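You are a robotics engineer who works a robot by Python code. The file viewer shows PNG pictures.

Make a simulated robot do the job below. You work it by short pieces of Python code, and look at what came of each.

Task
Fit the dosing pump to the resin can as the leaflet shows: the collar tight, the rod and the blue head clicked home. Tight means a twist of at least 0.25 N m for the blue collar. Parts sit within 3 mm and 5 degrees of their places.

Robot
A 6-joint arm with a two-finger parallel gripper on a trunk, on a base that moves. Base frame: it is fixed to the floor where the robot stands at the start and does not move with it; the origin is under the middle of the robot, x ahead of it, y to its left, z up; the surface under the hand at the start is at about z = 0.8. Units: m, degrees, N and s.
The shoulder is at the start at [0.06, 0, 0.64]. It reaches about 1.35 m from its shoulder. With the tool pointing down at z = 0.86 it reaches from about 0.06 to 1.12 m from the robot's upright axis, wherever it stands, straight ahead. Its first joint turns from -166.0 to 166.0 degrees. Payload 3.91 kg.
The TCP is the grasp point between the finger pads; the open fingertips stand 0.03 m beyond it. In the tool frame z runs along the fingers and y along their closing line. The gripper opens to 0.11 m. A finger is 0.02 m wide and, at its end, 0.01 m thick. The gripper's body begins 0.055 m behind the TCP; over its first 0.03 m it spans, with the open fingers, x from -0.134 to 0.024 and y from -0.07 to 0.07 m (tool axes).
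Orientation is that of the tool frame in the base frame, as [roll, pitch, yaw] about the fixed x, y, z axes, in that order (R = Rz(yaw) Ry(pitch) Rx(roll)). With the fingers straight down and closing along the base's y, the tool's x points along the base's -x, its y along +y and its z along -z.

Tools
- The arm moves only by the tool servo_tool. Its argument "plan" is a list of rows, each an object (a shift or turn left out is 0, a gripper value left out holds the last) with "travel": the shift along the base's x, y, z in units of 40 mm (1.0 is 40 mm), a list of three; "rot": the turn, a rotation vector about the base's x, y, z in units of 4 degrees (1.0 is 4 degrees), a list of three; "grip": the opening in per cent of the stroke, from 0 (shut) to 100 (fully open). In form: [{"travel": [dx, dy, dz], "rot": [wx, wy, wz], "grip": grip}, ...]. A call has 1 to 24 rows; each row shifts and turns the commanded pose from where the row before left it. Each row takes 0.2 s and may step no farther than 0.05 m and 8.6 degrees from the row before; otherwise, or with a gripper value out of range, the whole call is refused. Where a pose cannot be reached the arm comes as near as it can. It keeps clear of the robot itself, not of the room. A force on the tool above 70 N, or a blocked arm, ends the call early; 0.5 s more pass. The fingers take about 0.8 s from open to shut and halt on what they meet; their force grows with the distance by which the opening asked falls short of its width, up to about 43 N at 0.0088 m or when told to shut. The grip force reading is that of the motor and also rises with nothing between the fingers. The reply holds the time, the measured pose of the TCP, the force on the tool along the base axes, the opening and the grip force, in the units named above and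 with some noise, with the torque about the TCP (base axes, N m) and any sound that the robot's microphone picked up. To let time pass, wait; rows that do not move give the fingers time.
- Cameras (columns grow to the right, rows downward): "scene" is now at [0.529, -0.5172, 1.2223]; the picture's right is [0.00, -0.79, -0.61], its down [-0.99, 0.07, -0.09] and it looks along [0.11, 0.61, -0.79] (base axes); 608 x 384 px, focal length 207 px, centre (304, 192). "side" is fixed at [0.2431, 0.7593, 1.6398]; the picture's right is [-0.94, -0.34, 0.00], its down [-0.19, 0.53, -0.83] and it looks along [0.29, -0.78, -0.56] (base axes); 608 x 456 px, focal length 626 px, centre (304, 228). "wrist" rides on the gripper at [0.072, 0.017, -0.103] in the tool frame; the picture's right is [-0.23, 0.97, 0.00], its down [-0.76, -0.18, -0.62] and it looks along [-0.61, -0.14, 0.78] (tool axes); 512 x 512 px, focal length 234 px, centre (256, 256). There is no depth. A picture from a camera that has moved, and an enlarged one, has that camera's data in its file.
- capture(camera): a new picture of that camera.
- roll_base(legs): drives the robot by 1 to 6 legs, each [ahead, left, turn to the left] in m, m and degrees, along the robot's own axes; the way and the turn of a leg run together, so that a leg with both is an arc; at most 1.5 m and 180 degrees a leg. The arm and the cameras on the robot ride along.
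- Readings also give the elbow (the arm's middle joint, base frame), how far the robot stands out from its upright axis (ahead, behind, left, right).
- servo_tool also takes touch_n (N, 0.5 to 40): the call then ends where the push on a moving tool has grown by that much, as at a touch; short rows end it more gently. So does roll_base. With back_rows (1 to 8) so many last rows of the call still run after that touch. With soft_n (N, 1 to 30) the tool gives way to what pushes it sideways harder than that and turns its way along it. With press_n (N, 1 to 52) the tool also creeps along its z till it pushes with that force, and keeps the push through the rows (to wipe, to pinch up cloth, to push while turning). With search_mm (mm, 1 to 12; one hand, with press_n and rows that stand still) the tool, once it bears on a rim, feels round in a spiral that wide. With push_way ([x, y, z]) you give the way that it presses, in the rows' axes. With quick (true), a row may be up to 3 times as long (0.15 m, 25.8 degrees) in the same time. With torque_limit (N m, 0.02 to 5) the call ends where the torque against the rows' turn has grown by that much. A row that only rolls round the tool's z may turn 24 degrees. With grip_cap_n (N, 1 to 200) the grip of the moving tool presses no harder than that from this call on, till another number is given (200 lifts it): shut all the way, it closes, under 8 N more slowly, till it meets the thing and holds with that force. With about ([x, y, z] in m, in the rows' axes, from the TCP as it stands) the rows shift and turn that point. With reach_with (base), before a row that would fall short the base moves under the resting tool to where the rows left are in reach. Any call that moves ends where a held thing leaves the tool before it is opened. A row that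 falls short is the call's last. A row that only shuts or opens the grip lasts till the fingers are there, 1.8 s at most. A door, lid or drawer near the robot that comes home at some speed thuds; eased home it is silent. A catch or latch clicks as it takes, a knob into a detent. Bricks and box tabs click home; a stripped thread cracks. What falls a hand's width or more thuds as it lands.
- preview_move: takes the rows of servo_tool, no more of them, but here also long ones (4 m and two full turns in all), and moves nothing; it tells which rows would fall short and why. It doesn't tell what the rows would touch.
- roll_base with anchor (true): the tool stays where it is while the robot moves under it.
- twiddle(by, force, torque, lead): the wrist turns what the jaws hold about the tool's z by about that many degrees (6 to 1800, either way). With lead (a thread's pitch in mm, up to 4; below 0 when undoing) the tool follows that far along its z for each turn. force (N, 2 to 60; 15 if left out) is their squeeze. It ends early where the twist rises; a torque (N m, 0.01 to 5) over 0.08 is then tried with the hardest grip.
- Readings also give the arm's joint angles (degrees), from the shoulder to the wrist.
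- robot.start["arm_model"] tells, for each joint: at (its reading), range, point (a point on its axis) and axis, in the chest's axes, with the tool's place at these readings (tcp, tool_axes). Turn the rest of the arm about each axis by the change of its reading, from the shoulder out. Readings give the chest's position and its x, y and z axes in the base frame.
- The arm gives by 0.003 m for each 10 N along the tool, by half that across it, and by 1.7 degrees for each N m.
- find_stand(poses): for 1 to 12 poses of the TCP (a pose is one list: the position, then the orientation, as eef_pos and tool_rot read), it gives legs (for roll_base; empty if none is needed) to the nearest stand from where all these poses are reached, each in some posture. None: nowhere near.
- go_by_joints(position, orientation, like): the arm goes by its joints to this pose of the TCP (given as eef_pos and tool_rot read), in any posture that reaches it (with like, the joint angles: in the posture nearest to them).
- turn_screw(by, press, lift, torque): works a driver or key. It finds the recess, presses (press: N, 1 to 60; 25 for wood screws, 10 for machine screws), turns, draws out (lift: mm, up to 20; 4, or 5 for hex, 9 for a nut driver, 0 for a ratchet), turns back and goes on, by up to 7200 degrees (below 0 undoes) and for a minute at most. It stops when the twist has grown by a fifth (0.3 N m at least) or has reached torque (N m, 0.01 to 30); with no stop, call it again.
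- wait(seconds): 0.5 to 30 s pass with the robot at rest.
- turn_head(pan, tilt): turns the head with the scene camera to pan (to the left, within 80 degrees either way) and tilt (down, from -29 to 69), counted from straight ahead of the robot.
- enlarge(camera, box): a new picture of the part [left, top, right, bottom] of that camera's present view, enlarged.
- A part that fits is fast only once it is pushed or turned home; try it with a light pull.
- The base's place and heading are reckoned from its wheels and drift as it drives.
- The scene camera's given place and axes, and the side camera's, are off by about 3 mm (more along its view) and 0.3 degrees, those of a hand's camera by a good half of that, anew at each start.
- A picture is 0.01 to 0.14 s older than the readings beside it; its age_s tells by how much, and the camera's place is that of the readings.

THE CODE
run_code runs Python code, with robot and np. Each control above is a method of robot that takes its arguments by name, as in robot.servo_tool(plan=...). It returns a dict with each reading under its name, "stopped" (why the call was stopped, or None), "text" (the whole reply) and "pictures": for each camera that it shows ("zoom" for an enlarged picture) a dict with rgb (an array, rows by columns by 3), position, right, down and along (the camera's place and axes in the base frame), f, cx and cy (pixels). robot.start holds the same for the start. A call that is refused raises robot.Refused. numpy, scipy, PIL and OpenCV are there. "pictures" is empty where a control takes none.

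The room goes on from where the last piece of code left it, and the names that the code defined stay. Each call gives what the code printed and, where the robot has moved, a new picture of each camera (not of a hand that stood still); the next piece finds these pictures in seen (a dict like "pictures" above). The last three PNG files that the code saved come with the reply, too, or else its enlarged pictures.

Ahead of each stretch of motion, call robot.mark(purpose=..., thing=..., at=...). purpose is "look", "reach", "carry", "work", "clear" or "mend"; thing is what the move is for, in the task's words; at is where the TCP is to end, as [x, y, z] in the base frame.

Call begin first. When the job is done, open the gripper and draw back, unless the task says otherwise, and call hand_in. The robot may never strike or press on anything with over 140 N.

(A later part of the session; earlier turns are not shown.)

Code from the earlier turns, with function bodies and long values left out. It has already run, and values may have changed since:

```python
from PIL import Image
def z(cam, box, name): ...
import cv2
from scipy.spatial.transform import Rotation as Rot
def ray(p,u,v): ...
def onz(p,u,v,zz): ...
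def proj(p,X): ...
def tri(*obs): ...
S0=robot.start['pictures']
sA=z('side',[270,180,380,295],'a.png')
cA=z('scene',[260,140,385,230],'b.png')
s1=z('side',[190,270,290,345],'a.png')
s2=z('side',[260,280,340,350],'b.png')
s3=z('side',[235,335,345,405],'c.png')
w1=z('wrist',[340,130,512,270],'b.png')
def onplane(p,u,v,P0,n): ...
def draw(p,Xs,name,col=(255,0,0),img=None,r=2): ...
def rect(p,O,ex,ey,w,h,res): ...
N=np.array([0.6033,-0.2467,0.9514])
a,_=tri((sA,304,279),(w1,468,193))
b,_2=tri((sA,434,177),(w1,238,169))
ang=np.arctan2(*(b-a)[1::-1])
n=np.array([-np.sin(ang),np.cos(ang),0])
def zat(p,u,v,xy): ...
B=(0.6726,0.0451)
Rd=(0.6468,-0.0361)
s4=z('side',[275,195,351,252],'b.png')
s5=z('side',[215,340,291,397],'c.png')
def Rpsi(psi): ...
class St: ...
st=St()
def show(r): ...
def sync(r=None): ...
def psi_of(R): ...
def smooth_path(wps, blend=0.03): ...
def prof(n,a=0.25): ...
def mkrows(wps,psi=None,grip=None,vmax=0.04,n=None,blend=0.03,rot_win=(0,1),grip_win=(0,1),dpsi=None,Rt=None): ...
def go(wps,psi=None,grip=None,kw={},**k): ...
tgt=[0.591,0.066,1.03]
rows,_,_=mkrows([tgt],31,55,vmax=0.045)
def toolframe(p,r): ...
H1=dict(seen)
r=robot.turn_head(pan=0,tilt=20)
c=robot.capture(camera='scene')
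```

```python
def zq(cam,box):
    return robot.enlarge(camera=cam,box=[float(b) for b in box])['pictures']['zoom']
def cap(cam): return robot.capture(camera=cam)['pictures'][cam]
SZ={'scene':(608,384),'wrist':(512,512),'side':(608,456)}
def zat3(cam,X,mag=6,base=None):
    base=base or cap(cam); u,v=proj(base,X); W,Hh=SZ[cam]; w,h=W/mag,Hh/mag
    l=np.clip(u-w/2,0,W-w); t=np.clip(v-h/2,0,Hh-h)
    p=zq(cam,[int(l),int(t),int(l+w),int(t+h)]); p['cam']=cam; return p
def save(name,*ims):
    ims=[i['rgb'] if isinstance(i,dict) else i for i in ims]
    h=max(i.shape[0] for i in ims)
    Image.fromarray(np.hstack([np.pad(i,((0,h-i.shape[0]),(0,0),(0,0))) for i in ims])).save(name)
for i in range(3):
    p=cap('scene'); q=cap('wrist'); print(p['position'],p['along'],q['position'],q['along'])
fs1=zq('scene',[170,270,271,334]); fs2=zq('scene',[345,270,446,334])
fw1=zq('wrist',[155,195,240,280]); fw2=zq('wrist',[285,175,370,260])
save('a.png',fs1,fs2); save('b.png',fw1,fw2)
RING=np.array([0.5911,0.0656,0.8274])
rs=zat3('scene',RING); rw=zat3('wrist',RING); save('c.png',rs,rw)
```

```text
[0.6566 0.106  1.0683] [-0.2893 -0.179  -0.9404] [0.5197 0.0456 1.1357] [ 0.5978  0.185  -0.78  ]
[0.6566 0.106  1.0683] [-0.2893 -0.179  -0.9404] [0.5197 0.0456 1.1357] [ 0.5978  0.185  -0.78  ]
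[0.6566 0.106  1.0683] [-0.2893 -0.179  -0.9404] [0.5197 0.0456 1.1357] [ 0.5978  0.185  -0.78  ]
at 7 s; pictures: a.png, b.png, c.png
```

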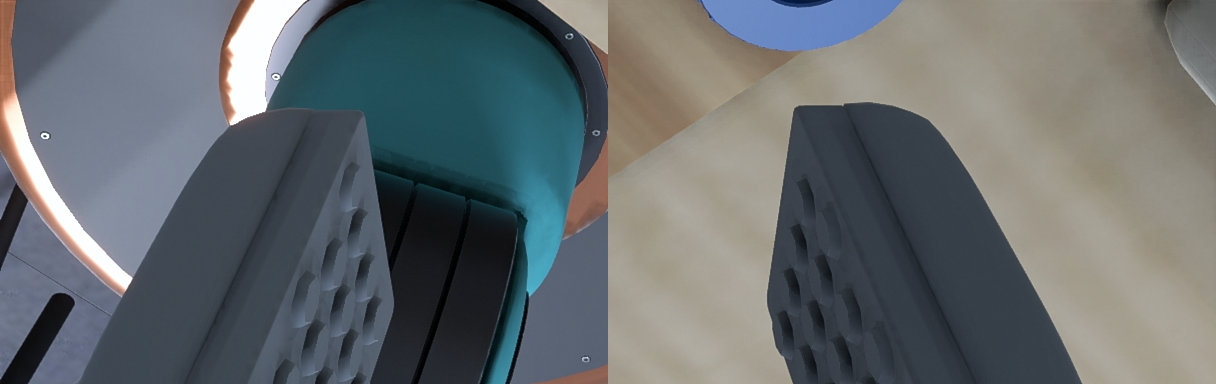

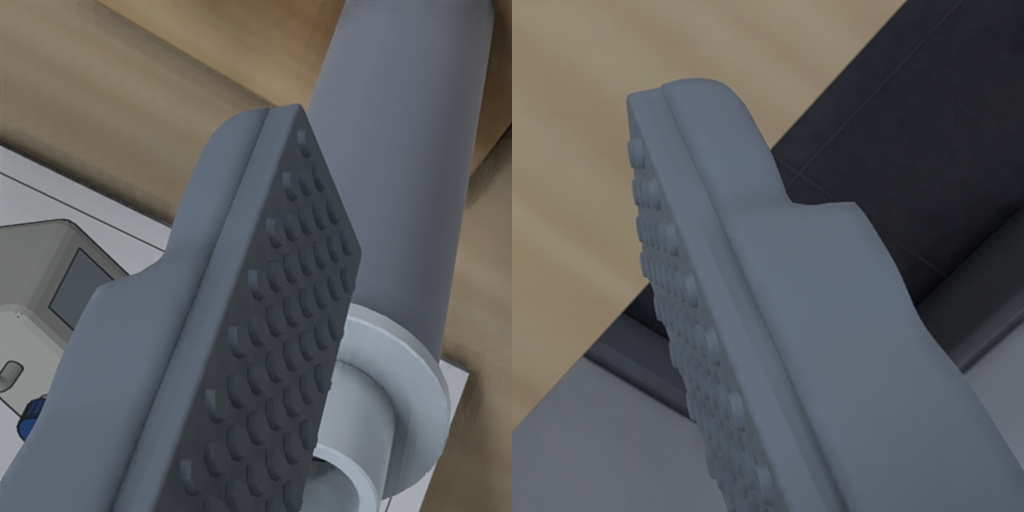

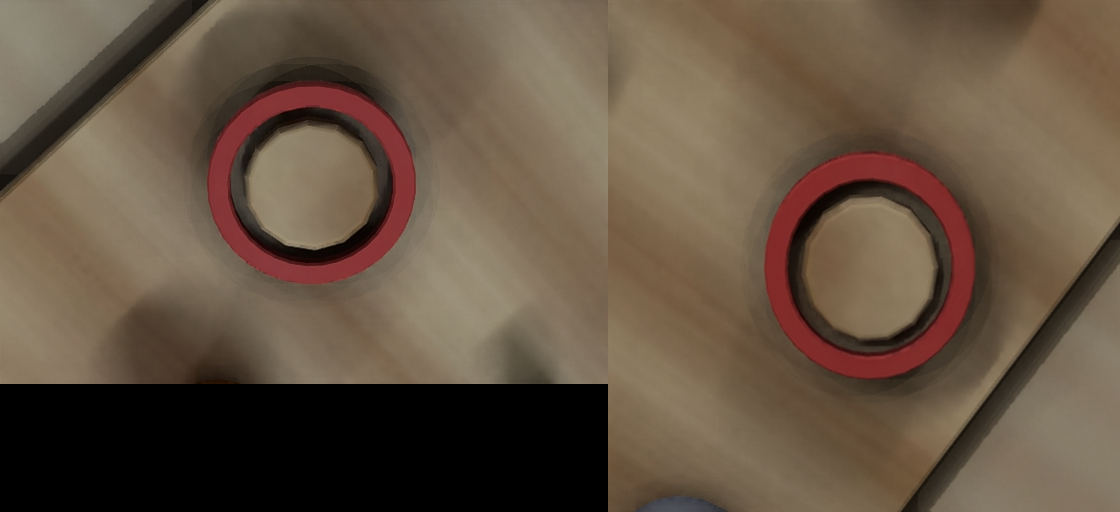

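```python
from scipy.optimize import least_squares
from scipy.ndimage import map_coordinates, gaussian_filter
def camR(p): 
    M=np.array([p['right'],p['down'],p['along']],float).T; U,_,Vt=np.linalg.svd(M); return U@Vt
LOG=[]
def logpose(r,p): LOG.append((np.array(r['eef_pos'],float),Rot.from_euler('xyz',r['tool_rot'],degrees=True).as_matrix(),np.array(p['position'],float),camR(p)))
logpose(robot.start,S0['wrist']); logpose({'eef_pos':[0.5909,0.0668,1.0311],'tool_rot':[-179.8,0.1,-149.3]},H1['wrist']); logpose(st.r,cap('wrist'))
def handeye():
    Rs=Rot.from_matrix([Rc.T@Rt for T,Rt,C,Rc in LOG]).mean().as_matrix()
    ts=np.array([Rc.T@(T-C) for T,Rt,C,Rc in LOG]); return Rs,ts.mean(0),ts.std(0)
def tcp(p=None):
    p=p or cap('wrist'); Rs,t,_=handeye(); Rc=camR(p); return np.array(p['position'])+Rc@t, Rc@Rs
print(handeye()); T,Rt=tcp(); print(T,Rot.from_matrix(Rt).as_euler('xyz',degrees=True))
for a,b in [((fw1,300,104),(fs2,159,297)),((fw1,361,250),(fs2,187,108)),((fw2,115,97),(fs1,394,303)),((fw2,130,262),(fs1,363,112))]:
    X,res=tri(a,b); print(Rt.T@(X-T),res)
print('ring',*tri((rs,312,183),(rw,262,265)), *tri((rs,312,183),(rw,262,265),(s5,310,216)))
```

```text
(array([[-0.2262,  0.9741,  0.0023],
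       [-0.7616, -0.1754, -0.6238],
       [-0.6073, -0.1428,  0.7816]]), array([-0.0014, -0.0076,  0.1274]), array([0.0004, 0.0005, 0.001 ]))
[0.5906 0.066  1.0315] [-179.8006    0.0972 -149.3532]
[ 0.0086 -0.0303  0.0312] [0.0003 0.0003]
[-0.0103 -0.0299  0.0305] [0.0003 0.0003]
[0.0088 0.0322 0.031 ] [0.0011 0.0011]
[-0.0101  0.0319  0.0305] [0.001 0.001]
ring [0.5929 0.0658 0.8259] [0.0006 0.0006] [0.5925 0.0656 0.8254] [0.0007 0.0008 0.0009]
at 7 s; pictures: none, as the robot has not moved
```

```python
from scipy.optimize import minimize
def circ(C,r,n=120,ax=None,arc=None):
    t=np.linspace(0,2*np.pi,n,endpoint=False) if arc is None else np.radians(np.linspace(arc[0],arc[1],n))
    e1,e2=np.array([1.,0,0]),np.array([0,1.,0])
    if ax is not None:
        ax=np.array(ax,float)/np.linalg.norm(ax); e1=e1-ax*(e1@ax); e1/=np.linalg.norm(e1); e2=np.cross(ax,e1)
    return np.array(C)+r*(np.cos(t)[:,None]*e1+np.sin(t)[:,None]*e2)
def grads(p,sig):
    im=p['rgb'].astype(float); im=np.sqrt(im+4)*16
    return gaussian_filter(im,(sig,sig,0),order=(0,1,0)),gaussian_filter(im,(sig,sig,0),order=(1,0,0))
def fitc(p,C,radii,rng=14,fitr=True,arcs=None,dz=None,ax=None,uv0=None):
    """circle(s) about one axis; returns centre pixel, radii, centre on the same height"""
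    C=np.array(C,float); radii=np.array(radii,float); dz=dz or [0]*len(radii); arcs=arcs or [None]*len(radii)
    if uv0 is not None: C=onz(p,*uv0,C[2])
    def score(C,radii,G):
        s=0
        for r,d,a in zip(radii,dz,arcs):
            uv=proj(p,circ(C+[0,0,d],r,ax=ax,arc=a)); tg=np.gradient(uv,axis=0); nn=np.stack([tg[:,1],-tg[:,0]],1); nn/=np.linalg.norm(nn,axis=1)[:,None]
            co=[uv[:,1]-0.5,uv[:,0]-0.5]
            g=np.stack([map_coordinates(G[0][...,k],co,order=1)*nn[:,0]+map_coordinates(G[1][...,k],co,order=1)*nn[:,1] for k in range(3)],1)
            s+=np.mean(np.sqrt(np.linalg.norm(g,axis=1)+1e-6))
        return s
    u0,v0=proj(p,C); G=grads(p,2.0)
    best=max(((score(onz(p,u0+a,v0+b,C[2]),radii,G),a,b) for a in np.arange(-rng,rng+.1,2) for b in np.arange(-rng,rng+.1,2)))
    x=np.r_[u0+best[1],v0+best[2],np.zeros(len(radii))]
    px=np.linalg.norm(C-np.array(p['position']))/p['f']
    for sig in (2.0,1.0):
        G=grads(p,sig)
        f=lambda x:-score(onz(p,x[0],x[1],C[2]),radii+(x[2:]*px if fitr else 0),G)
        x=minimize(f,x,method='Nelder-Mead',options={'initial_simplex':np.vstack([x,x+np.eye(len(x))*1.0]),'xatol':0.03,'fatol':1e-4}).x
    rr=radii+(x[2:]*px if fitr else 0); Cc=onz(p,x[0],x[1],C[2])
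    im=p['rgb'].copy()
    for r,d,a in zip(rr,dz,arcs): draw(p,circ(Cc+[0,0,d],r,36,ax=ax,arc=a),None,(0,255,0),im,1)
    return dict(p=p,uv=x[:2],r=rr,C=Cc,im=im)
def crop(f,s=150):
    u,v=np.round(f['uv']).astype(int); im=np.pad(f['im'],((s,s),(s,s),(0,0))); return im[v:v+2*s,u:u+2*s]
def views(X,radii,cams=('scene','wrist','side'),mag=6,**k):
    return [fitc(zat3(c,X,mag),X,radii,**k) for c in cams]
def tr(fs): return tri(*[(f['p'],*f['uv']) for f in fs])
Fr=views([0.5925,0.0656,0.8254],[0.021,0.0165])
Fc=views([0.545,-0.081,0.831],[0.0265,0.013])
Fb=views([0.6735,0.0451,0.980],[0.0125,0.0093],cams=('scene','side'),mag=4,rng=30)
for F in (Fr,Fc,Fb): print(tr(F),[f['r'] for f in F])
Image.fromarray(np.vstack([np.hstack([crop(f) for f in F]+[np.zeros((300,300,3),np.uint8)]*(3-len(F))) for F in (Fr,Fc,Fb)])).save('a.png')
```

```text
(array([0.5924, 0.0657, 0.8269]), array([0.0008, 0.0014, 0.0012])) [array([0.0212, 0.017 ]), array([0.0216, 0.0169]), array([0.0212, 0.0167])]
(array([ 0.5452, -0.0829,  0.8297]), array([0.0004, 0.0007, 0.0006])) [array([0.0265, 0.0136]), array([0.0272, 0.0132]), array([0.0267, 0.013 ])]
(array([0.6752, 0.0423, 0.9769]), array([0.0006, 0.0006])) [array([0.0124, 0.0092]), array([0.0092, 0.0092])]
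at 7 s; pictures: a.png
```

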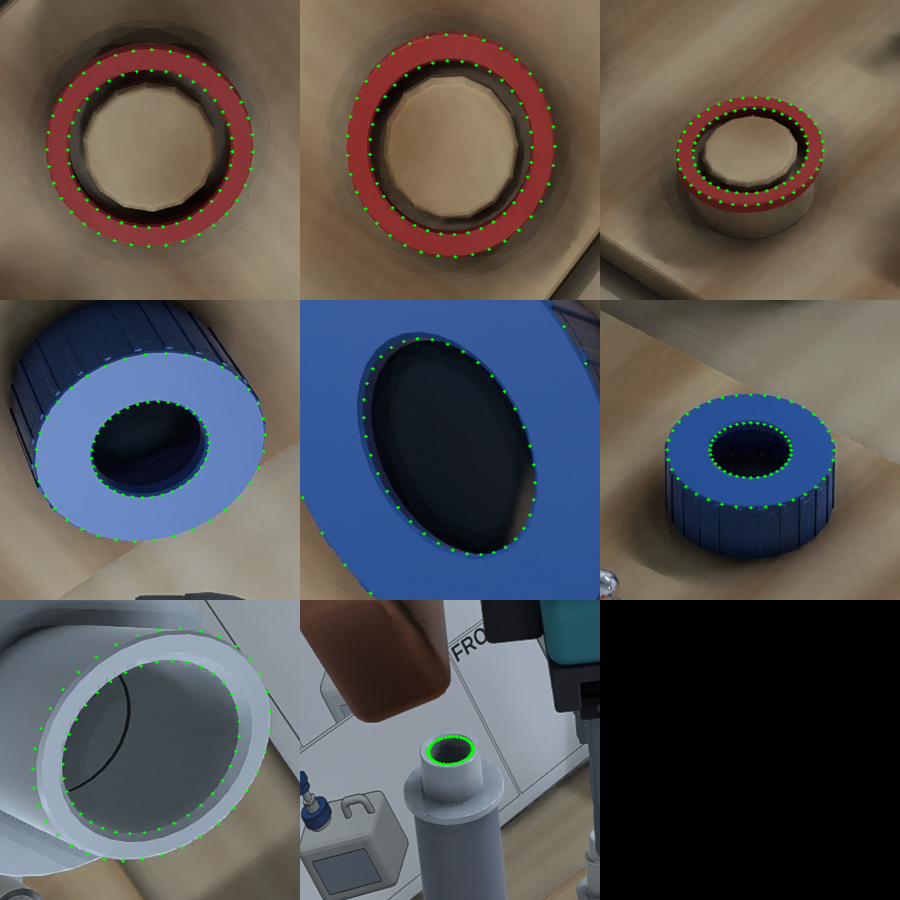

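```python
robot.mark(purpose='reach',thing='red ring',at=[0.592,0.0657,0.853])
r=go([[0.5922,0.0657,0.875]],31,vmax=0.025)
logpose(r,cap('wrist')); T,Rt=tcp(); print(T,Rot.from_matrix(Rt).as_euler('xyz',degrees=True))
X=[0.5924,0.0657,0.8265]
Fr2=[fitc(zat3('scene',X,2.5),X,[0.021,0.0168],rng=24),fitc(zat3('wrist',X,4),X,[0.021,0.0168],rng=24)]
print(tr(Fr2),[f['r'] for f in Fr2]); print(tr(Fr+Fr2))
save('a.png',*[f['im'] for f in Fr2])
h=zat3('side',T+[0,0,-0.03],5); save('b.png',h)
```

```text
8 rows; cmd [0.5922 0.0657 0.875 ]
{'stopped': None, 't': 9.0, 'eef_pos': [0.5907, 0.0678, 0.8755], 'tool_rot': [-179.8, 0.1, -149.3], 'wrist_force': [0.2, 0.0, 0.1], 'wrist_torque': [0.0, -0.03, 0.03], 'opening': 0.061, 'finger_force': 0.1, 'joint angles': [-7.4, -4.1, 0.0, 114.9, -0.3, 68.9, -23.2]}
  >> ["joints allow a turn about the tool's z of: [190.0, -140.0]"]
[0.5903 0.0684 0.8767] [-179.8078    0.0643 -149.2758]
(array([0.5936, 0.0662, 0.8265]), array([0.0009, 0.0009])) [array([0.0209, 0.0169]), array([0.0218, 0.017 ])]
(array([0.5928, 0.0658, 0.8266]), array([0.001 , 0.0011, 0.0016, 0.0012, 0.0011]))
at 9 s; pictures: scene, wrist, side, a.png, b.png
```

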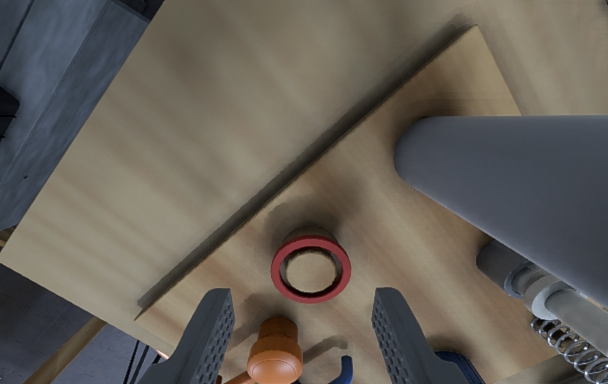

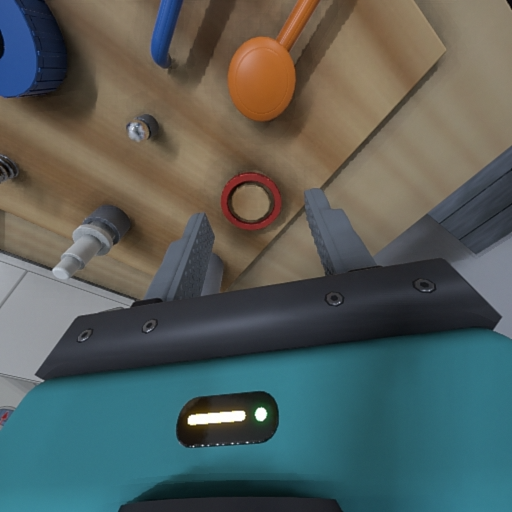

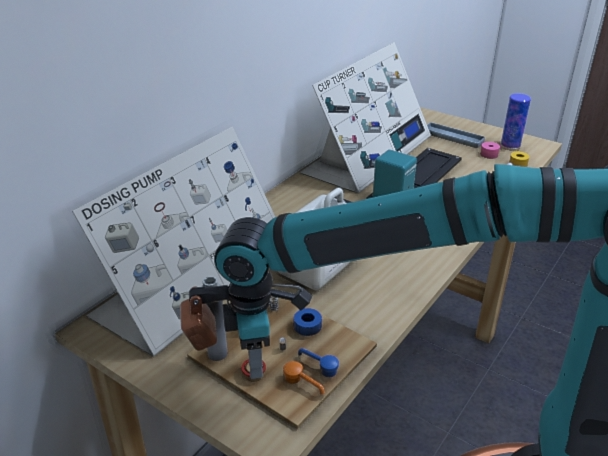

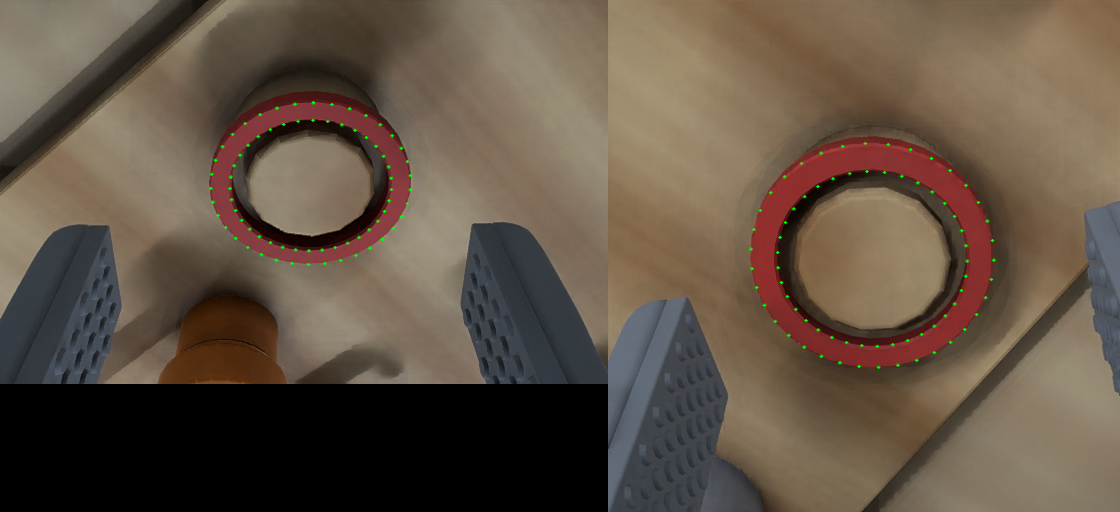

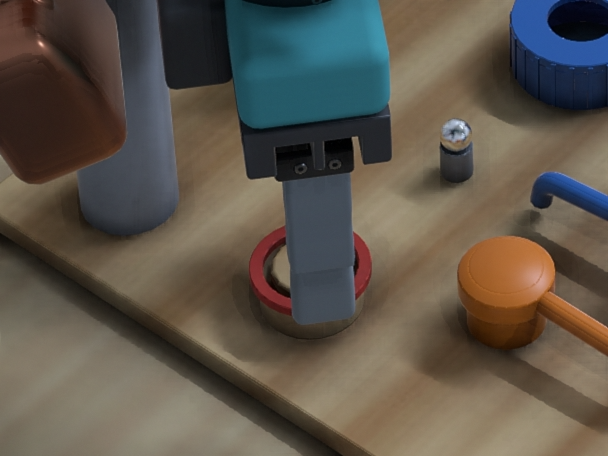

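```python
HE=handeye()
def tcp(p=None):
    p=p or cap('wrist'); Rs,t,_=HE; Rc=camR(p); return np.array(p['position'])+Rc@t, Rc@Rs
CORR={'scene':np.zeros(6),'wrist':np.zeros(6),'side':np.zeros(6)}
def fix(p,cam,corr=None):
    c=(corr or CORR)[cam]; raw=p.get('raw',p); Rc=camR(raw); R2=Rc@Rot.from_rotvec(c[3:]).as_matrix()
    q=dict(p); q['raw']=raw; q['cam']=cam; q['position']=np.array(raw['position'])+Rc@c[:3]; q['right'],q['down'],q['along']=R2.T; return q
T1,R1=tcp(fw1)
OBS=[]  # (name, picture, cam, uv, sigma_px)
for F,nm in ((Fr,'ring'),(Fr2,'ring'),(Fc,'collar')):
    for f in F: OBS.append((nm,f['p'],f['p']['cam'],f['uv'],1.0 if nm=='ring' else 2.5))
FING=[((1,-1),fw1,'wrist',(300,104)),((1,-1),fs2,'scene',(159,297)),((-1,-1),fw1,'wrist',(361,250)),((-1,-1),fs2,'scene',(187,108)),((1,1),fw2,'wrist',(115,97)),((1,1),fs1,'scene',(394,303)),((-1,1),fs1,'scene',(363,112))]
P0={'ring':np.array([0.5928,0.0658,0.8266]),'collar':np.array([0.5452,-0.0829,0.8297])}
def ba():
    names=list(P0)
    def unpack(x): return {'scene':x[0:6],'wrist':x[6:12],'side':x[12:18]},x[18:21],{n:x[21+3*i:24+3*i] for i,n in enumerate(names)}
    def res(x):
        co,fg,P=unpack(x); e=[]
        for c,s in (('scene',1),('wrist',0.55),('side',1)): e+=list(co[c][:3]/(0.002*s))+list(co[c][3:]/np.radians(0.25*s))
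        e+=list((fg-[0.0095,0.0308,0.030])/[0.0006,0.0006,0.0002])
        for (sx,sy),p,c,uv in FING: e+=list((proj(fix(p,c,co),T1+R1@(fg*[sx,sy,1]))-uv)/2.5)
        for n,p,c,uv,s in OBS: e+=list((proj(fix(p,c,co),P[n])-uv)/s)
        return np.array(e)
    s=least_squares(res,np.r_[np.zeros(18),0.0095,0.0308,0.03,np.concatenate([P0[n] for n in names])],x_scale=1e-3,loss='soft_l1')
    co,fg,P=unpack(s.x); print(np.round(s.fun[21:],1)); print(co,fg,P); return co,P
CORR,PP=ba()
print('ring in tool',Rt.T@(PP['ring']-tcp()[0]), tcp()[0])
```

```text
[ 1.   0.1  0.2  0.7  0.2 -0.4  0.5 -0.   0.   0.  -0.1 -0.3  0.3 -0.3
  0.1  0.1  0.2 -0.6 -0.3  0.2 -1.7 -0.1 -2.8  0.6 -0.4 -0.3 -0.1  0.2
  1.  -0.7]
{'scene': array([ 0.001 , -0.0008, -0.0033,  0.0005, -0.0004,  0.0042]), 'wrist': array([-0.0019,  0.    ,  0.0006,  0.0023, -0.    , -0.0002]), 'side': array([-0.0004, -0.0001, -0.0006,  0.0013, -0.001 ,  0.0005])} [0.0094 0.0315 0.03  ] {'ring': array([0.5938, 0.0646, 0.8266]), 'collar': array([ 0.546 , -0.0837,  0.8313])}
ring in tool [-0.0009 -0.0048  0.0501] [0.5903 0.0684 0.8767]
at 9 s; pictures: none, as the robot has not moved
```

```python
def now(pr=True):
    T,R=tcp()
    if pr: print('tcp',T,Rot.from_matrix(R).as_euler('xyz',degrees=True),'psi',round(psi_of(Rot.from_matrix(R)),2))
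    return T,R
def goa(wps,psi=None,grip=None,kw={},**k):
    """waypoints for the true TCP: start from the measured pose"""
    T,R=tcp(); st.p=T; st.R=Rot.from_matrix(R)
    r=go(wps,psi,grip,kw,**k); now(); return r
_z3=zat3
def zat3(cam,X,mag=6,base=None): return fix(_z3(cam,X,mag,base=fix(cap(cam),cam)),cam)
r=goa([[0.5938,0.0646,0.864],[0.5938,0.0646,0.852]],31,vmax=0.008,blend=0.005)
T,Rt=tcp()
save('a.png',zat3('scene',PP['ring'],2.5),zat3('wrist',PP['ring'],3.5))
print('ring in tool',Rt.T@(PP['ring']-T))
```

```text
4 rows; cmd [0.5938 0.0646 0.852 ]
{'stopped': None, 't': 10.3, 'eef_pos': [0.595, 0.0628, 0.852], 'tool_rot': [179.8, 0.1, -148.7], 'wrist_force': [-0.1, 0.6, 0.1], 'wrist_torque': [0.01, -0.01, 0.02], 'opening': 0.061, 'finger_force': 0.1, 'joint angles': [-6.7, -2.9, 0.0, 116.4, 0.2, 66.5, -24.7]}
  >> ["joints allow a turn about the tool's z of: [190.0, -140.0]"]
tcp [0.5948 0.0629 0.8501] [ 179.7071   -0.0029 -148.7979] psi 31.2
ring in tool [0.     0.0019 0.0236]
at 10 s; pictures: scene, wrist, side, a.png
```

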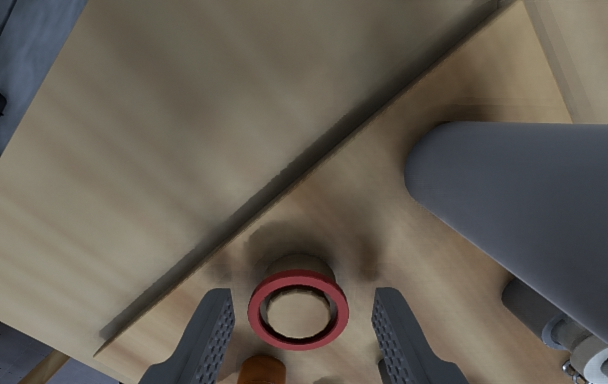

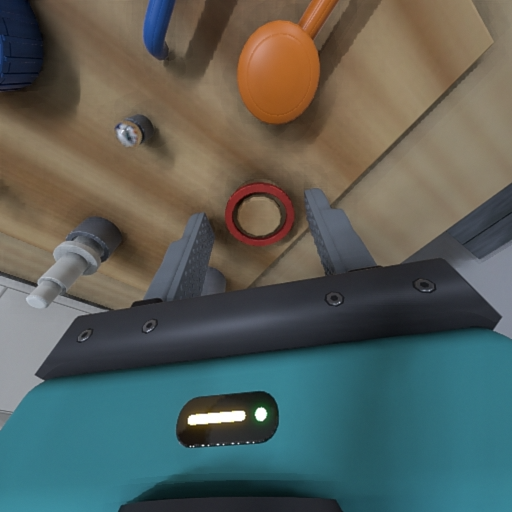

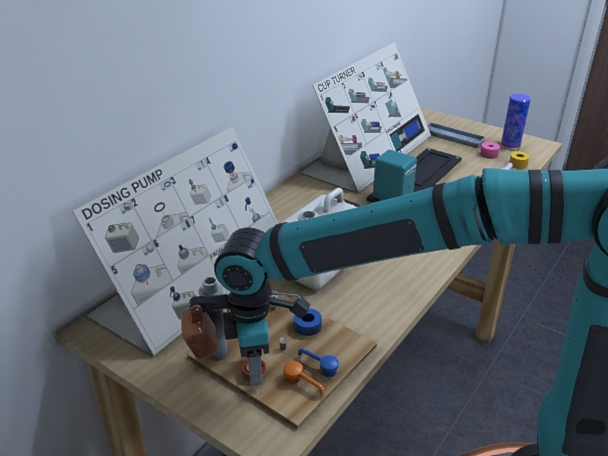

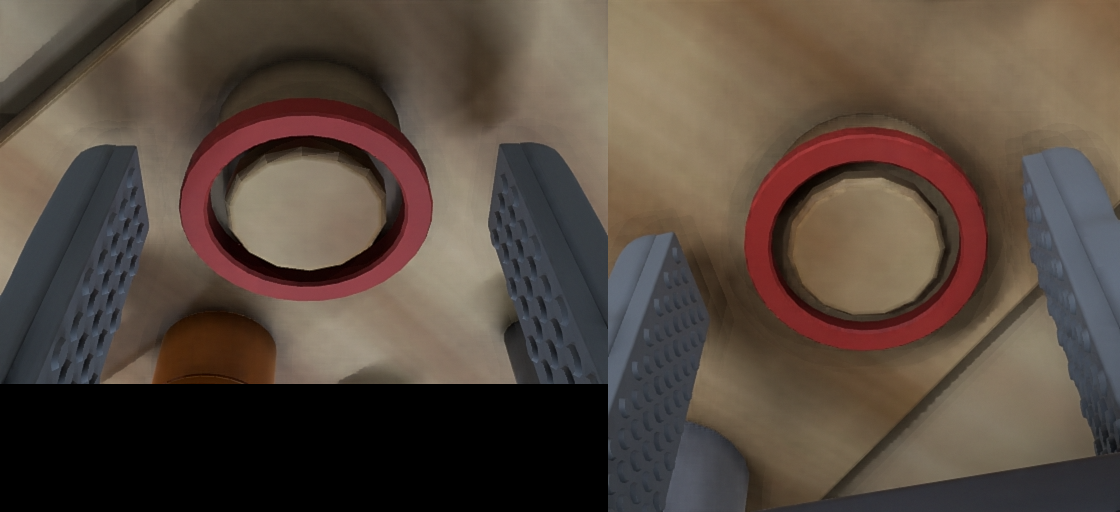

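```python
r=robot.servo_tool(plan=[{'grip':0}],grip_cap_n=12); st.r=r; st.g=0; show(r); T,Rt=now()
X=T+Rt@[0,0,0.0236]
Fg=[fitc(zat3('scene',X,2.5),X,[0.021,0.0168],rng=10),fitc(zat3('wrist',X,4),X,[0.021,0.0168],rng=10)]
Xr,res=tr(Fg); print(Xr,res,Rt.T@(Xr-T),[f['r'] for f in Fg])
save('a.png',*[f['im'] for f in Fg])
```

```text
{'stopped': None, 't': 12.3, 'eef_pos': [0.5945, 0.0633, 0.8521], 'tool_rot': [179.6, -0.2, -148.7], 'wrist_force': [0.2, 0.7, 0.5], 'wrist_torque': [0.01, 0.0, -0.02], 'opening': 0.0412, 'finger_force': 13.7, 'joint angles': [-6.8, -2.9, 0.0, 116.3, 0.2, 66.7, -24.6]}
  >> ['mean force: [0.04, 0.17, 0.1]', "joints allow a turn about the tool's z of: [190.0, -140.0]"]
tcp [0.5946 0.0639 0.8513] [ 179.6065   -0.1511 -148.8163] psi 31.18
[0.5944 0.0633 0.8282] [0.0005 0.0005] [ 0.0004 -0.0005  0.0231] [array([0.0216, 0.0174]), array([0.0215, 0.0169])]
at 12 s; pictures: scene, wrist, side, a.png
```

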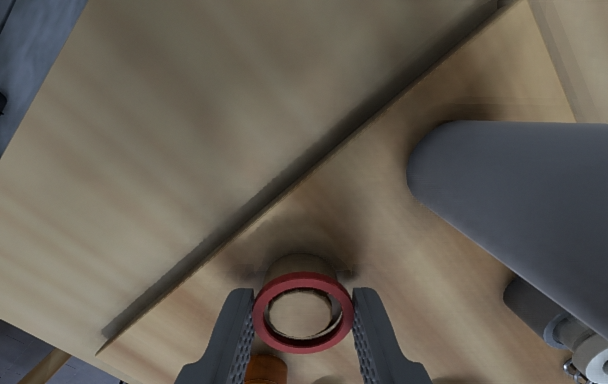

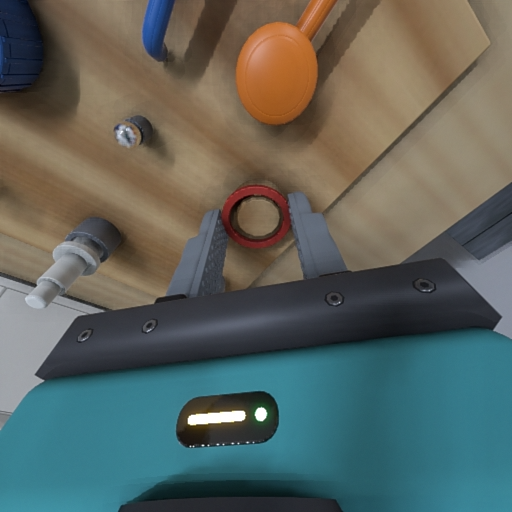

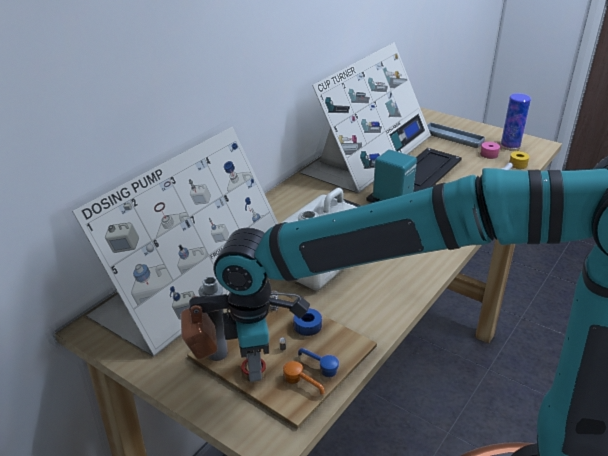

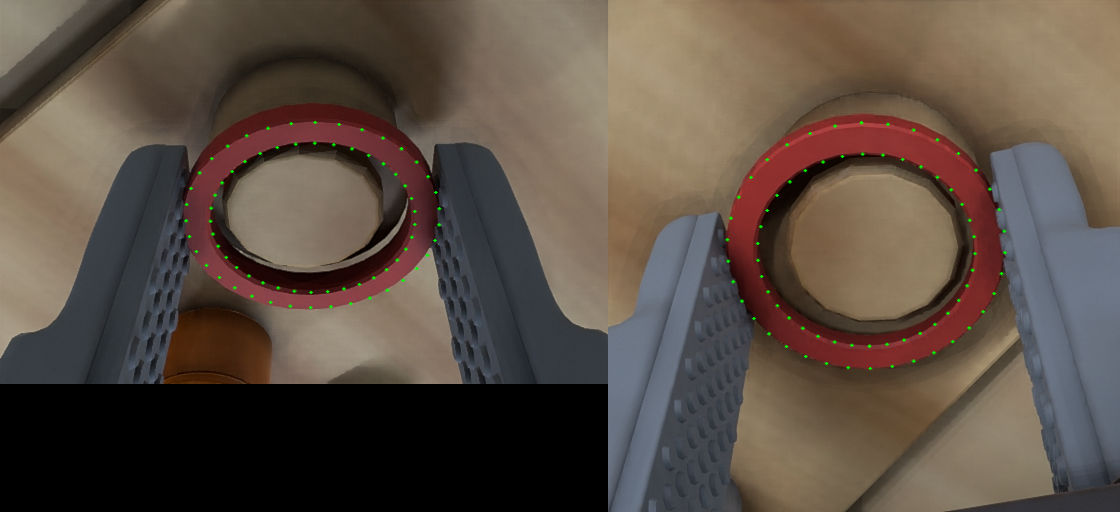

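```python
robot.mark(purpose='carry',thing='red ring',at=[0.604,-0.247,0.976])
r=goa([[0.5940,0.0648,1.04],[0.604,-0.247,1.04],[0.604,-0.247,0.998]],31,vmax=0.038,blend=0.05)
T,Rt=tcp()
N=np.array([0.6045,-0.248,0.951])
save('a.png',zat3('scene',N+[0,0,0.012],2.2),zat3('wrist',N+[0,0,0.012],3.5))
save('b.png',zat3('side',N+[0,0,0.012],6))
```

```text
18 rows; cmd [ 0.604 -0.247  0.998]
{'stopped': None, 't': 16.9, 'eef_pos': [0.6039, -0.2488, 0.9993], 'tool_rot': [-179.8, -0.1, -148.7], 'wrist_force': [-0.1, -0.1, -0.2], 'wrist_torque': [0.02, 0.02, 0.05], 'opening': 0.0412, 'finger_force': 13.2, 'joint angles': [24.6, 0.0, 0.0, 97.6, -0.2, 82.1, -55.8]}
  >> ["joints allow a turn about the tool's z of: [220.0, -110.0]"]
tcp [ 0.604  -0.2492  0.9976] [-179.9394   -0.1375 -148.7123] psi 31.29
at 17 s; pictures: scene, wrist, side, a.png, b.png
```

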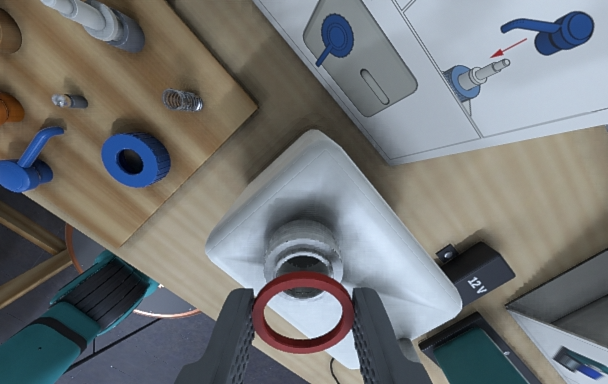

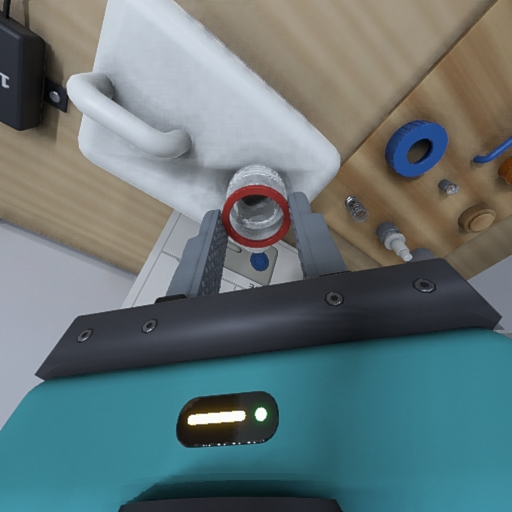

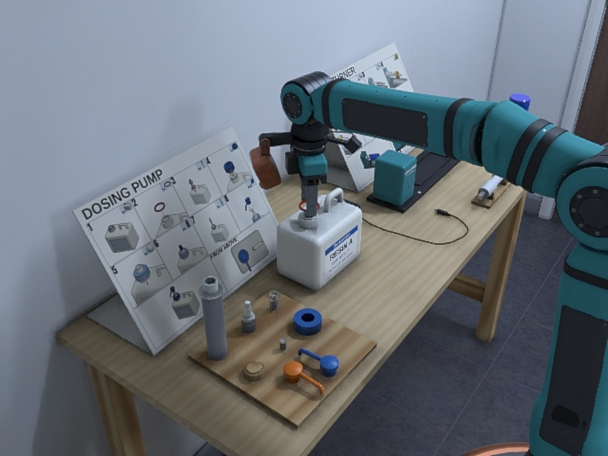

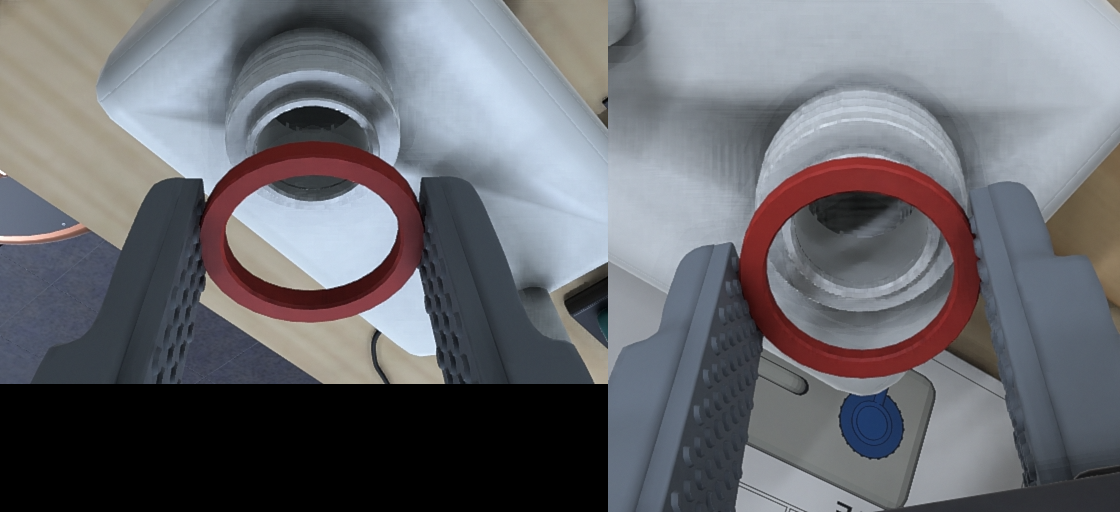

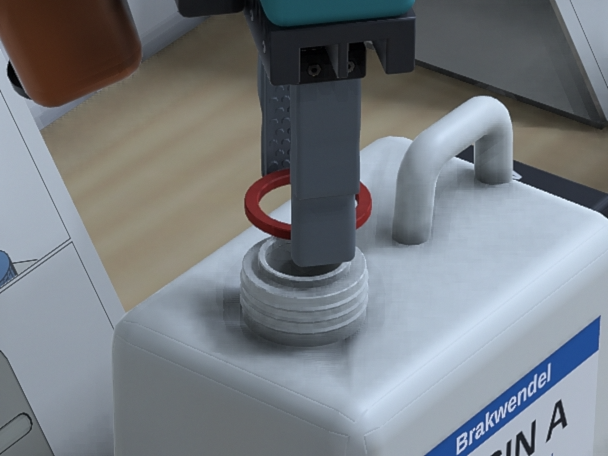

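```python
ps=zat3('scene',N,5); pw=zat3('wrist',N,6); s4['cam']='side'; ps4=fix(s4,'side')
Fn=[fitc(ps,N,[0.0155,0.013],rng=16,arcs=[(-60,120),(-60,120)]),fitc(pw,N,[0.0155,0.013],rng=16,arcs=[(-60,120),(-60,120)]),fitc(ps4,N,[0.0155,0.013],rng=10)]
print(tr(Fn),tr(Fn[:2]),[f['r'] for f in Fn])
save('a.png',Fn[0]['im'],Fn[1]['im']); save('b.png',Fn[2]['im'])
X=T+Rt@[0,0,0.0231]
Fg=[fitc(zat3('scene',X,2.5),X,[0.021,0.0168],rng=10),fitc(zat3('wrist',X,4),X,[0.021,0.0168],rng=10),fitc(zat3('side',X,6),X,[0.021,0.0168],rng=10)]
Xr,res=tr(Fg[:2]); print(Xr,res,Rt.T@(Xr-T),[f['r'] for f in Fg]); print(tr(Fg))
save('c.png',*[crop(f) for f in Fg])
```

```text
(array([ 0.6053, -0.2491,  0.9512]), array([0.0005, 0.0003, 0.0003])) (array([ 0.6051, -0.2492,  0.9514]), array([0.0004, 0.0004])) [array([0.0162, 0.0138]), array([0.016 , 0.0136]), array([0.0153, 0.0133])]
[ 0.6034 -0.2499  0.9741] [0.0004 0.0004] [ 0.0008 -0.0002  0.0235] [array([0.0216, 0.0176]), array([0.0219, 0.0162]), array([0.0213, 0.0164])]
(array([ 0.6037, -0.2494,  0.9727]), array([0.0016, 0.0002, 0.0016]))
at 17 s; pictures: a.png, b.png, c.png
```

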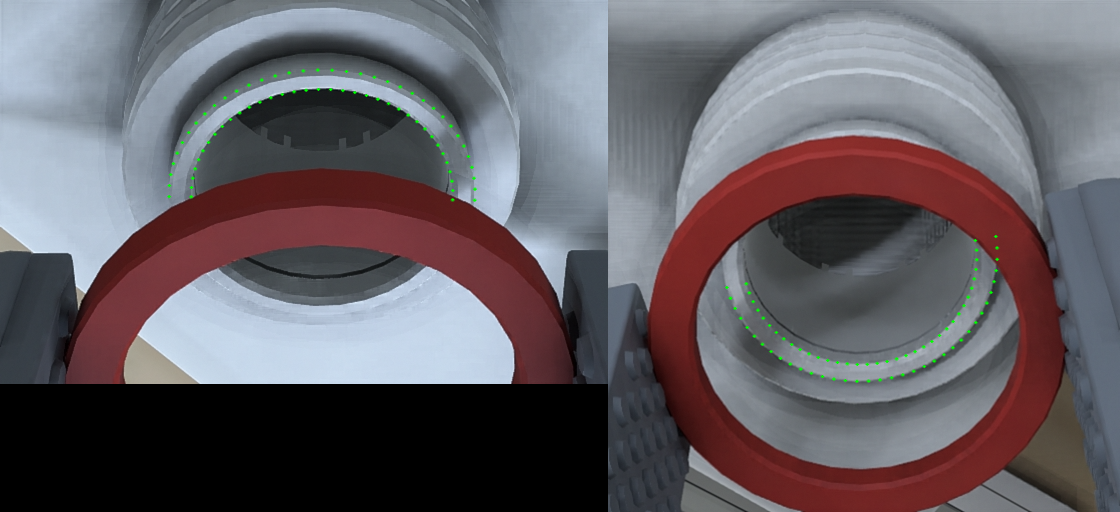

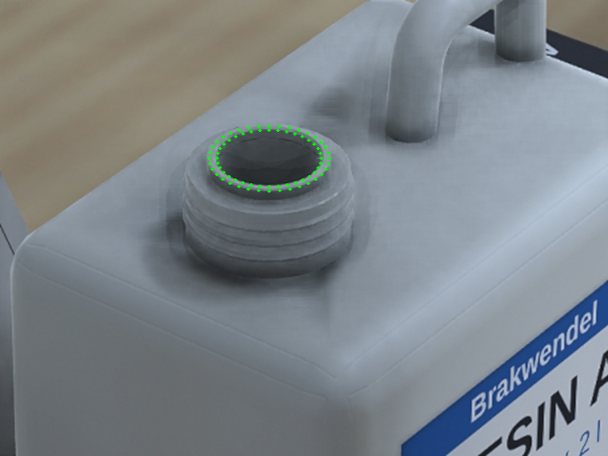

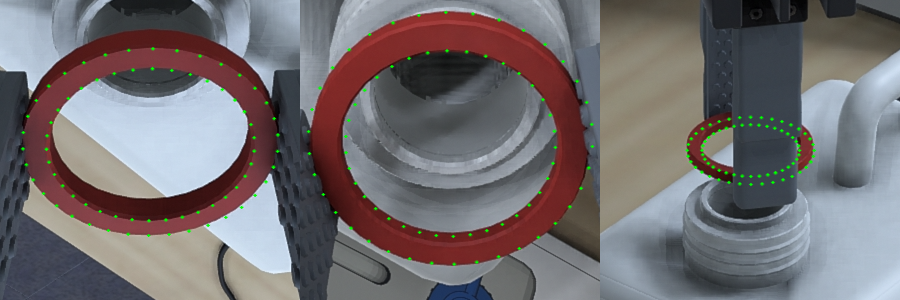

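```python
N=np.array([0.6052,-0.2491,0.9513])
ringT=np.array([0.0004,-0.0004,0.0231])
tg=N-Rt@ringT
r=goa([[tg[0],tg[1],0.982]],31,vmax=0.006)
T,Rt=tcp(); print('ring-neck',T+Rt@ringT-N)
def over(p,circs,col=(0,255,0)):
    im=p['rgb'].copy()
    for C,r in circs: draw(p,circ(C,r,36),None,col,im,1)
    return im
cs=[(N,0.0155),(N,0.0133),(T+Rt@ringT,0.0213),(T+Rt@ringT,0.0168)]
save('a.png',over(zat3('scene',N,4),cs),over(zat3('wrist',N,6),cs))
```

```text
4 rows; cmd [ 0.6054 -0.2485  0.982 ]
{'stopped': None, 't': 18.1, 'eef_pos': [0.606, -0.2478, 0.9828], 'tool_rot': [-179.9, 0.3, -149.2], 'wrist_force': [-0.1, -0.3, -0.8], 'wrist_torque': [0.04, 0.02, 0.0], 'opening': 0.0412, 'finger_force': 12.7, 'joint angles': [24.5, 0.1, 0.0, 99.0, 0.2, 80.4, -55.3]}
  >> ["joints allow a turn about the tool's z of: [220.0, -110.0]"]
tcp [ 0.6059 -0.2469  0.9828] [ 179.9613    0.3626 -149.1949] psi 30.81
ring-neck [0.0006 0.0018 0.0084]
at 18 s; pictures: scene, wrist, side, a.png
```

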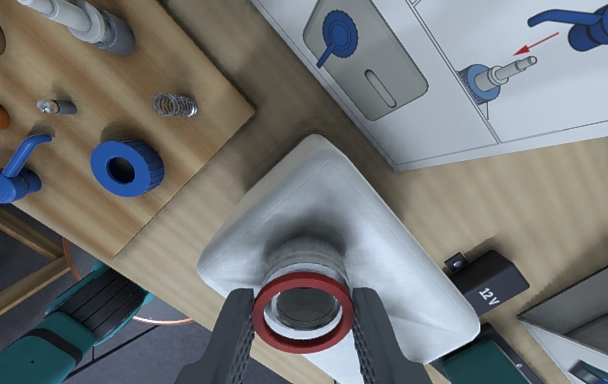

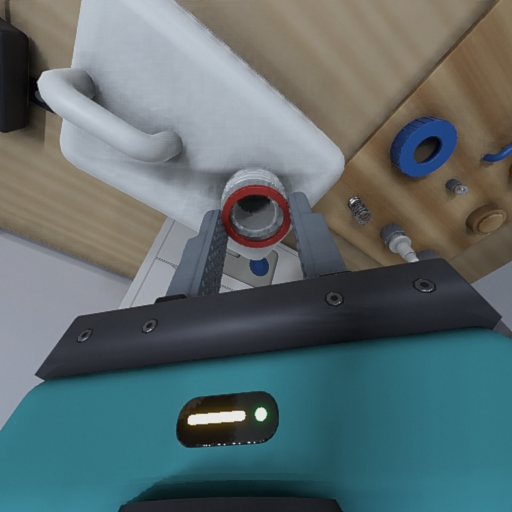

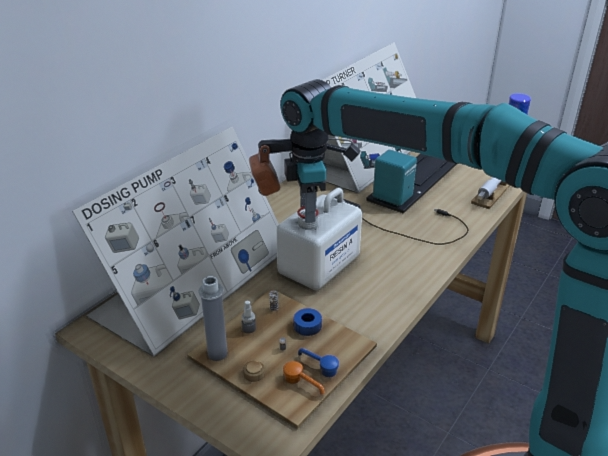

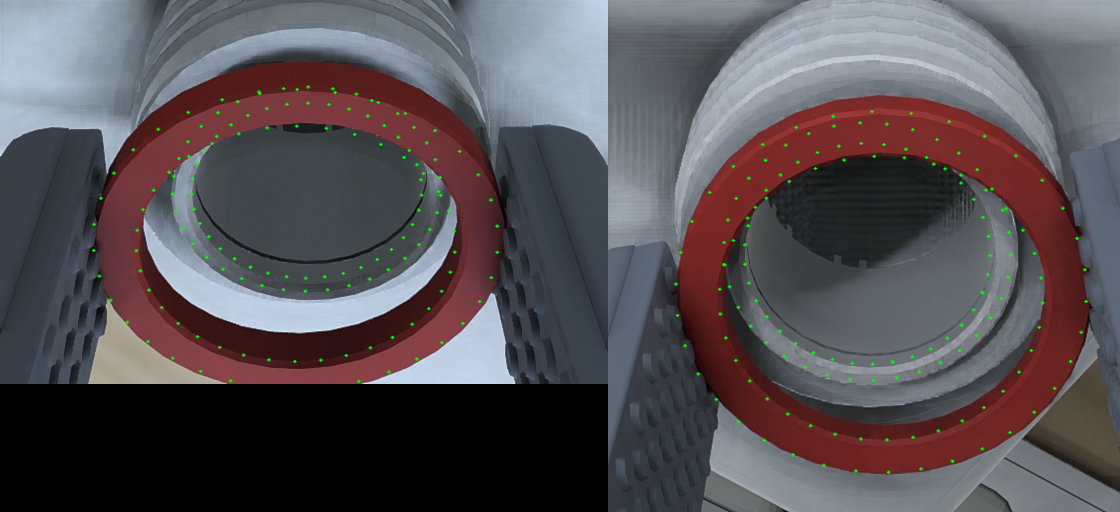

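```python
p=zat3('side',N,6); 
def up(im,box,k=3): return cv2.resize(im[box[1]:box[3],box[0]:box[2]],None,fx=k,fy=k,interpolation=cv2.INTER_CUBIC)
save('a.png',up(p['rgb'],(204,148,404,308)),up(over(p,cs+[(N-[0,0,0.004],0.0213)]),(204,148,404,308)))
q=zat3('scene',N,5); q2=zat3('wrist',N,6)
def enh(im):
    lab=cv2.cvtColor(im,cv2.COLOR_RGB2LAB); lab[...,0]=cv2.createCLAHE(3,(4,4)).apply(lab[...,0]); return cv2.cvtColor(lab,cv2.COLOR_LAB2RGB)
save('b.png',enh(q['rgb']),enh(q2['rgb']))
```

```text
at 18 s; pictures: a.png, b.png
```

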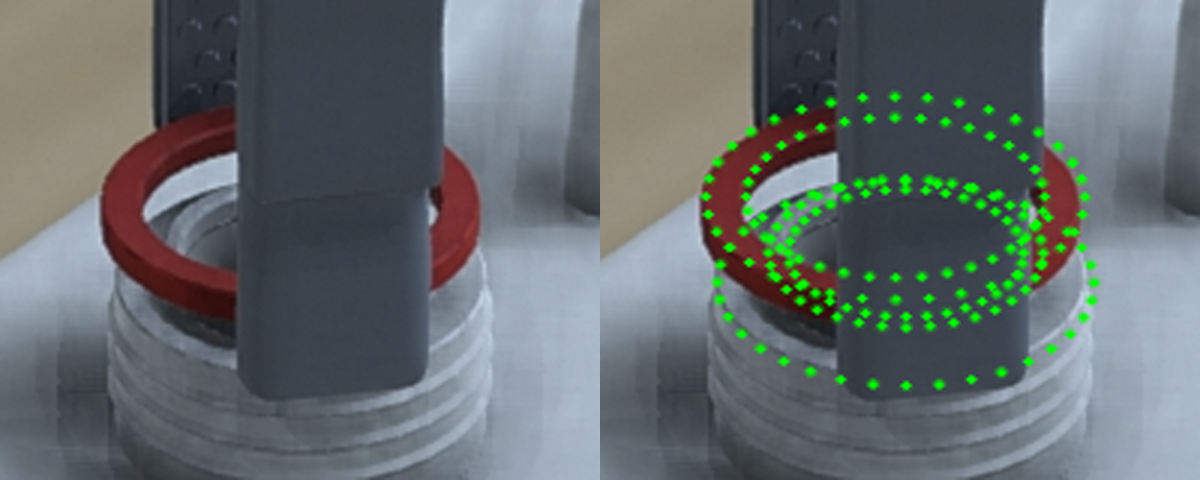

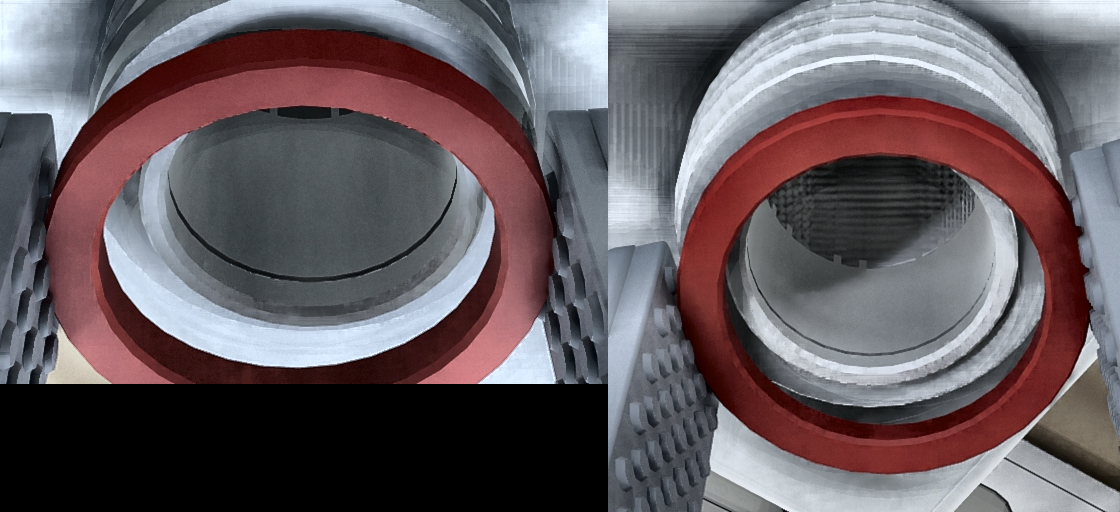

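```python
def rel(ds,grip=None,**kw):
    rows=[{'travel':(np.array(d,float)/0.04).tolist()} for d in ds]
    if grip is not None:
        rows[0]['grip']=grip; st.g=grip
    r=robot.servo_tool(plan=rows,**kw); st.r=r; show(r); now(); return r
r=rel([[-0.0004,-0.0016,-0.001],[0,0,-0.001]]+[[0,0,-0.0012]]*7,touch_n=2.0)
T,Rt=tcp(); print('ring-neck',T+Rt@ringT-N)
cs=[(N,0.0155),(T+Rt@ringT,0.0213),(T+Rt@ringT,0.0168)]
save('a.png',over(zat3('scene',N,4),cs),over(zat3('wrist',N,6),cs))
p=zat3('side',N,6); save('b.png',up(p['rgb'],(204,148,404,308)))
```

```text
{'stopped': "stopped in row 5: the force on the tool changed by as much as was asked; the commanded pose now lies on the row's line, as far along as the tool got", 't': 19.7, 'eef_pos': [0.6063, -0.2476, 0.9795], 'tool_rot': [-179.9, 0.3, -149.2], 'wrist_force': [-0.7, 0.8, 0.8], 'wrist_torque': [-0.01, 0.02, 0.0], 'opening': 0.0412, 'finger_force': 13.0, 'joint angles': [24.6, 0.2, 0.0, 99.3, 0.2, 80.0, -55.4]}
  >> ["joints allow a turn about the tool's z of: [220.0, -110.0]", "stopped in row 5: the force on the tool changed by as much as was asked; the commanded pose now lies on the row's line, as far along as the tool got"]
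tcp [ 0.6061 -0.2492  0.9798] [ 179.8974    0.2369 -149.3256] psi 30.67
ring-neck [ 0.0008 -0.0006  0.0054]
at 20 s; pictures: scene, wrist, side, a.png, b.png
```

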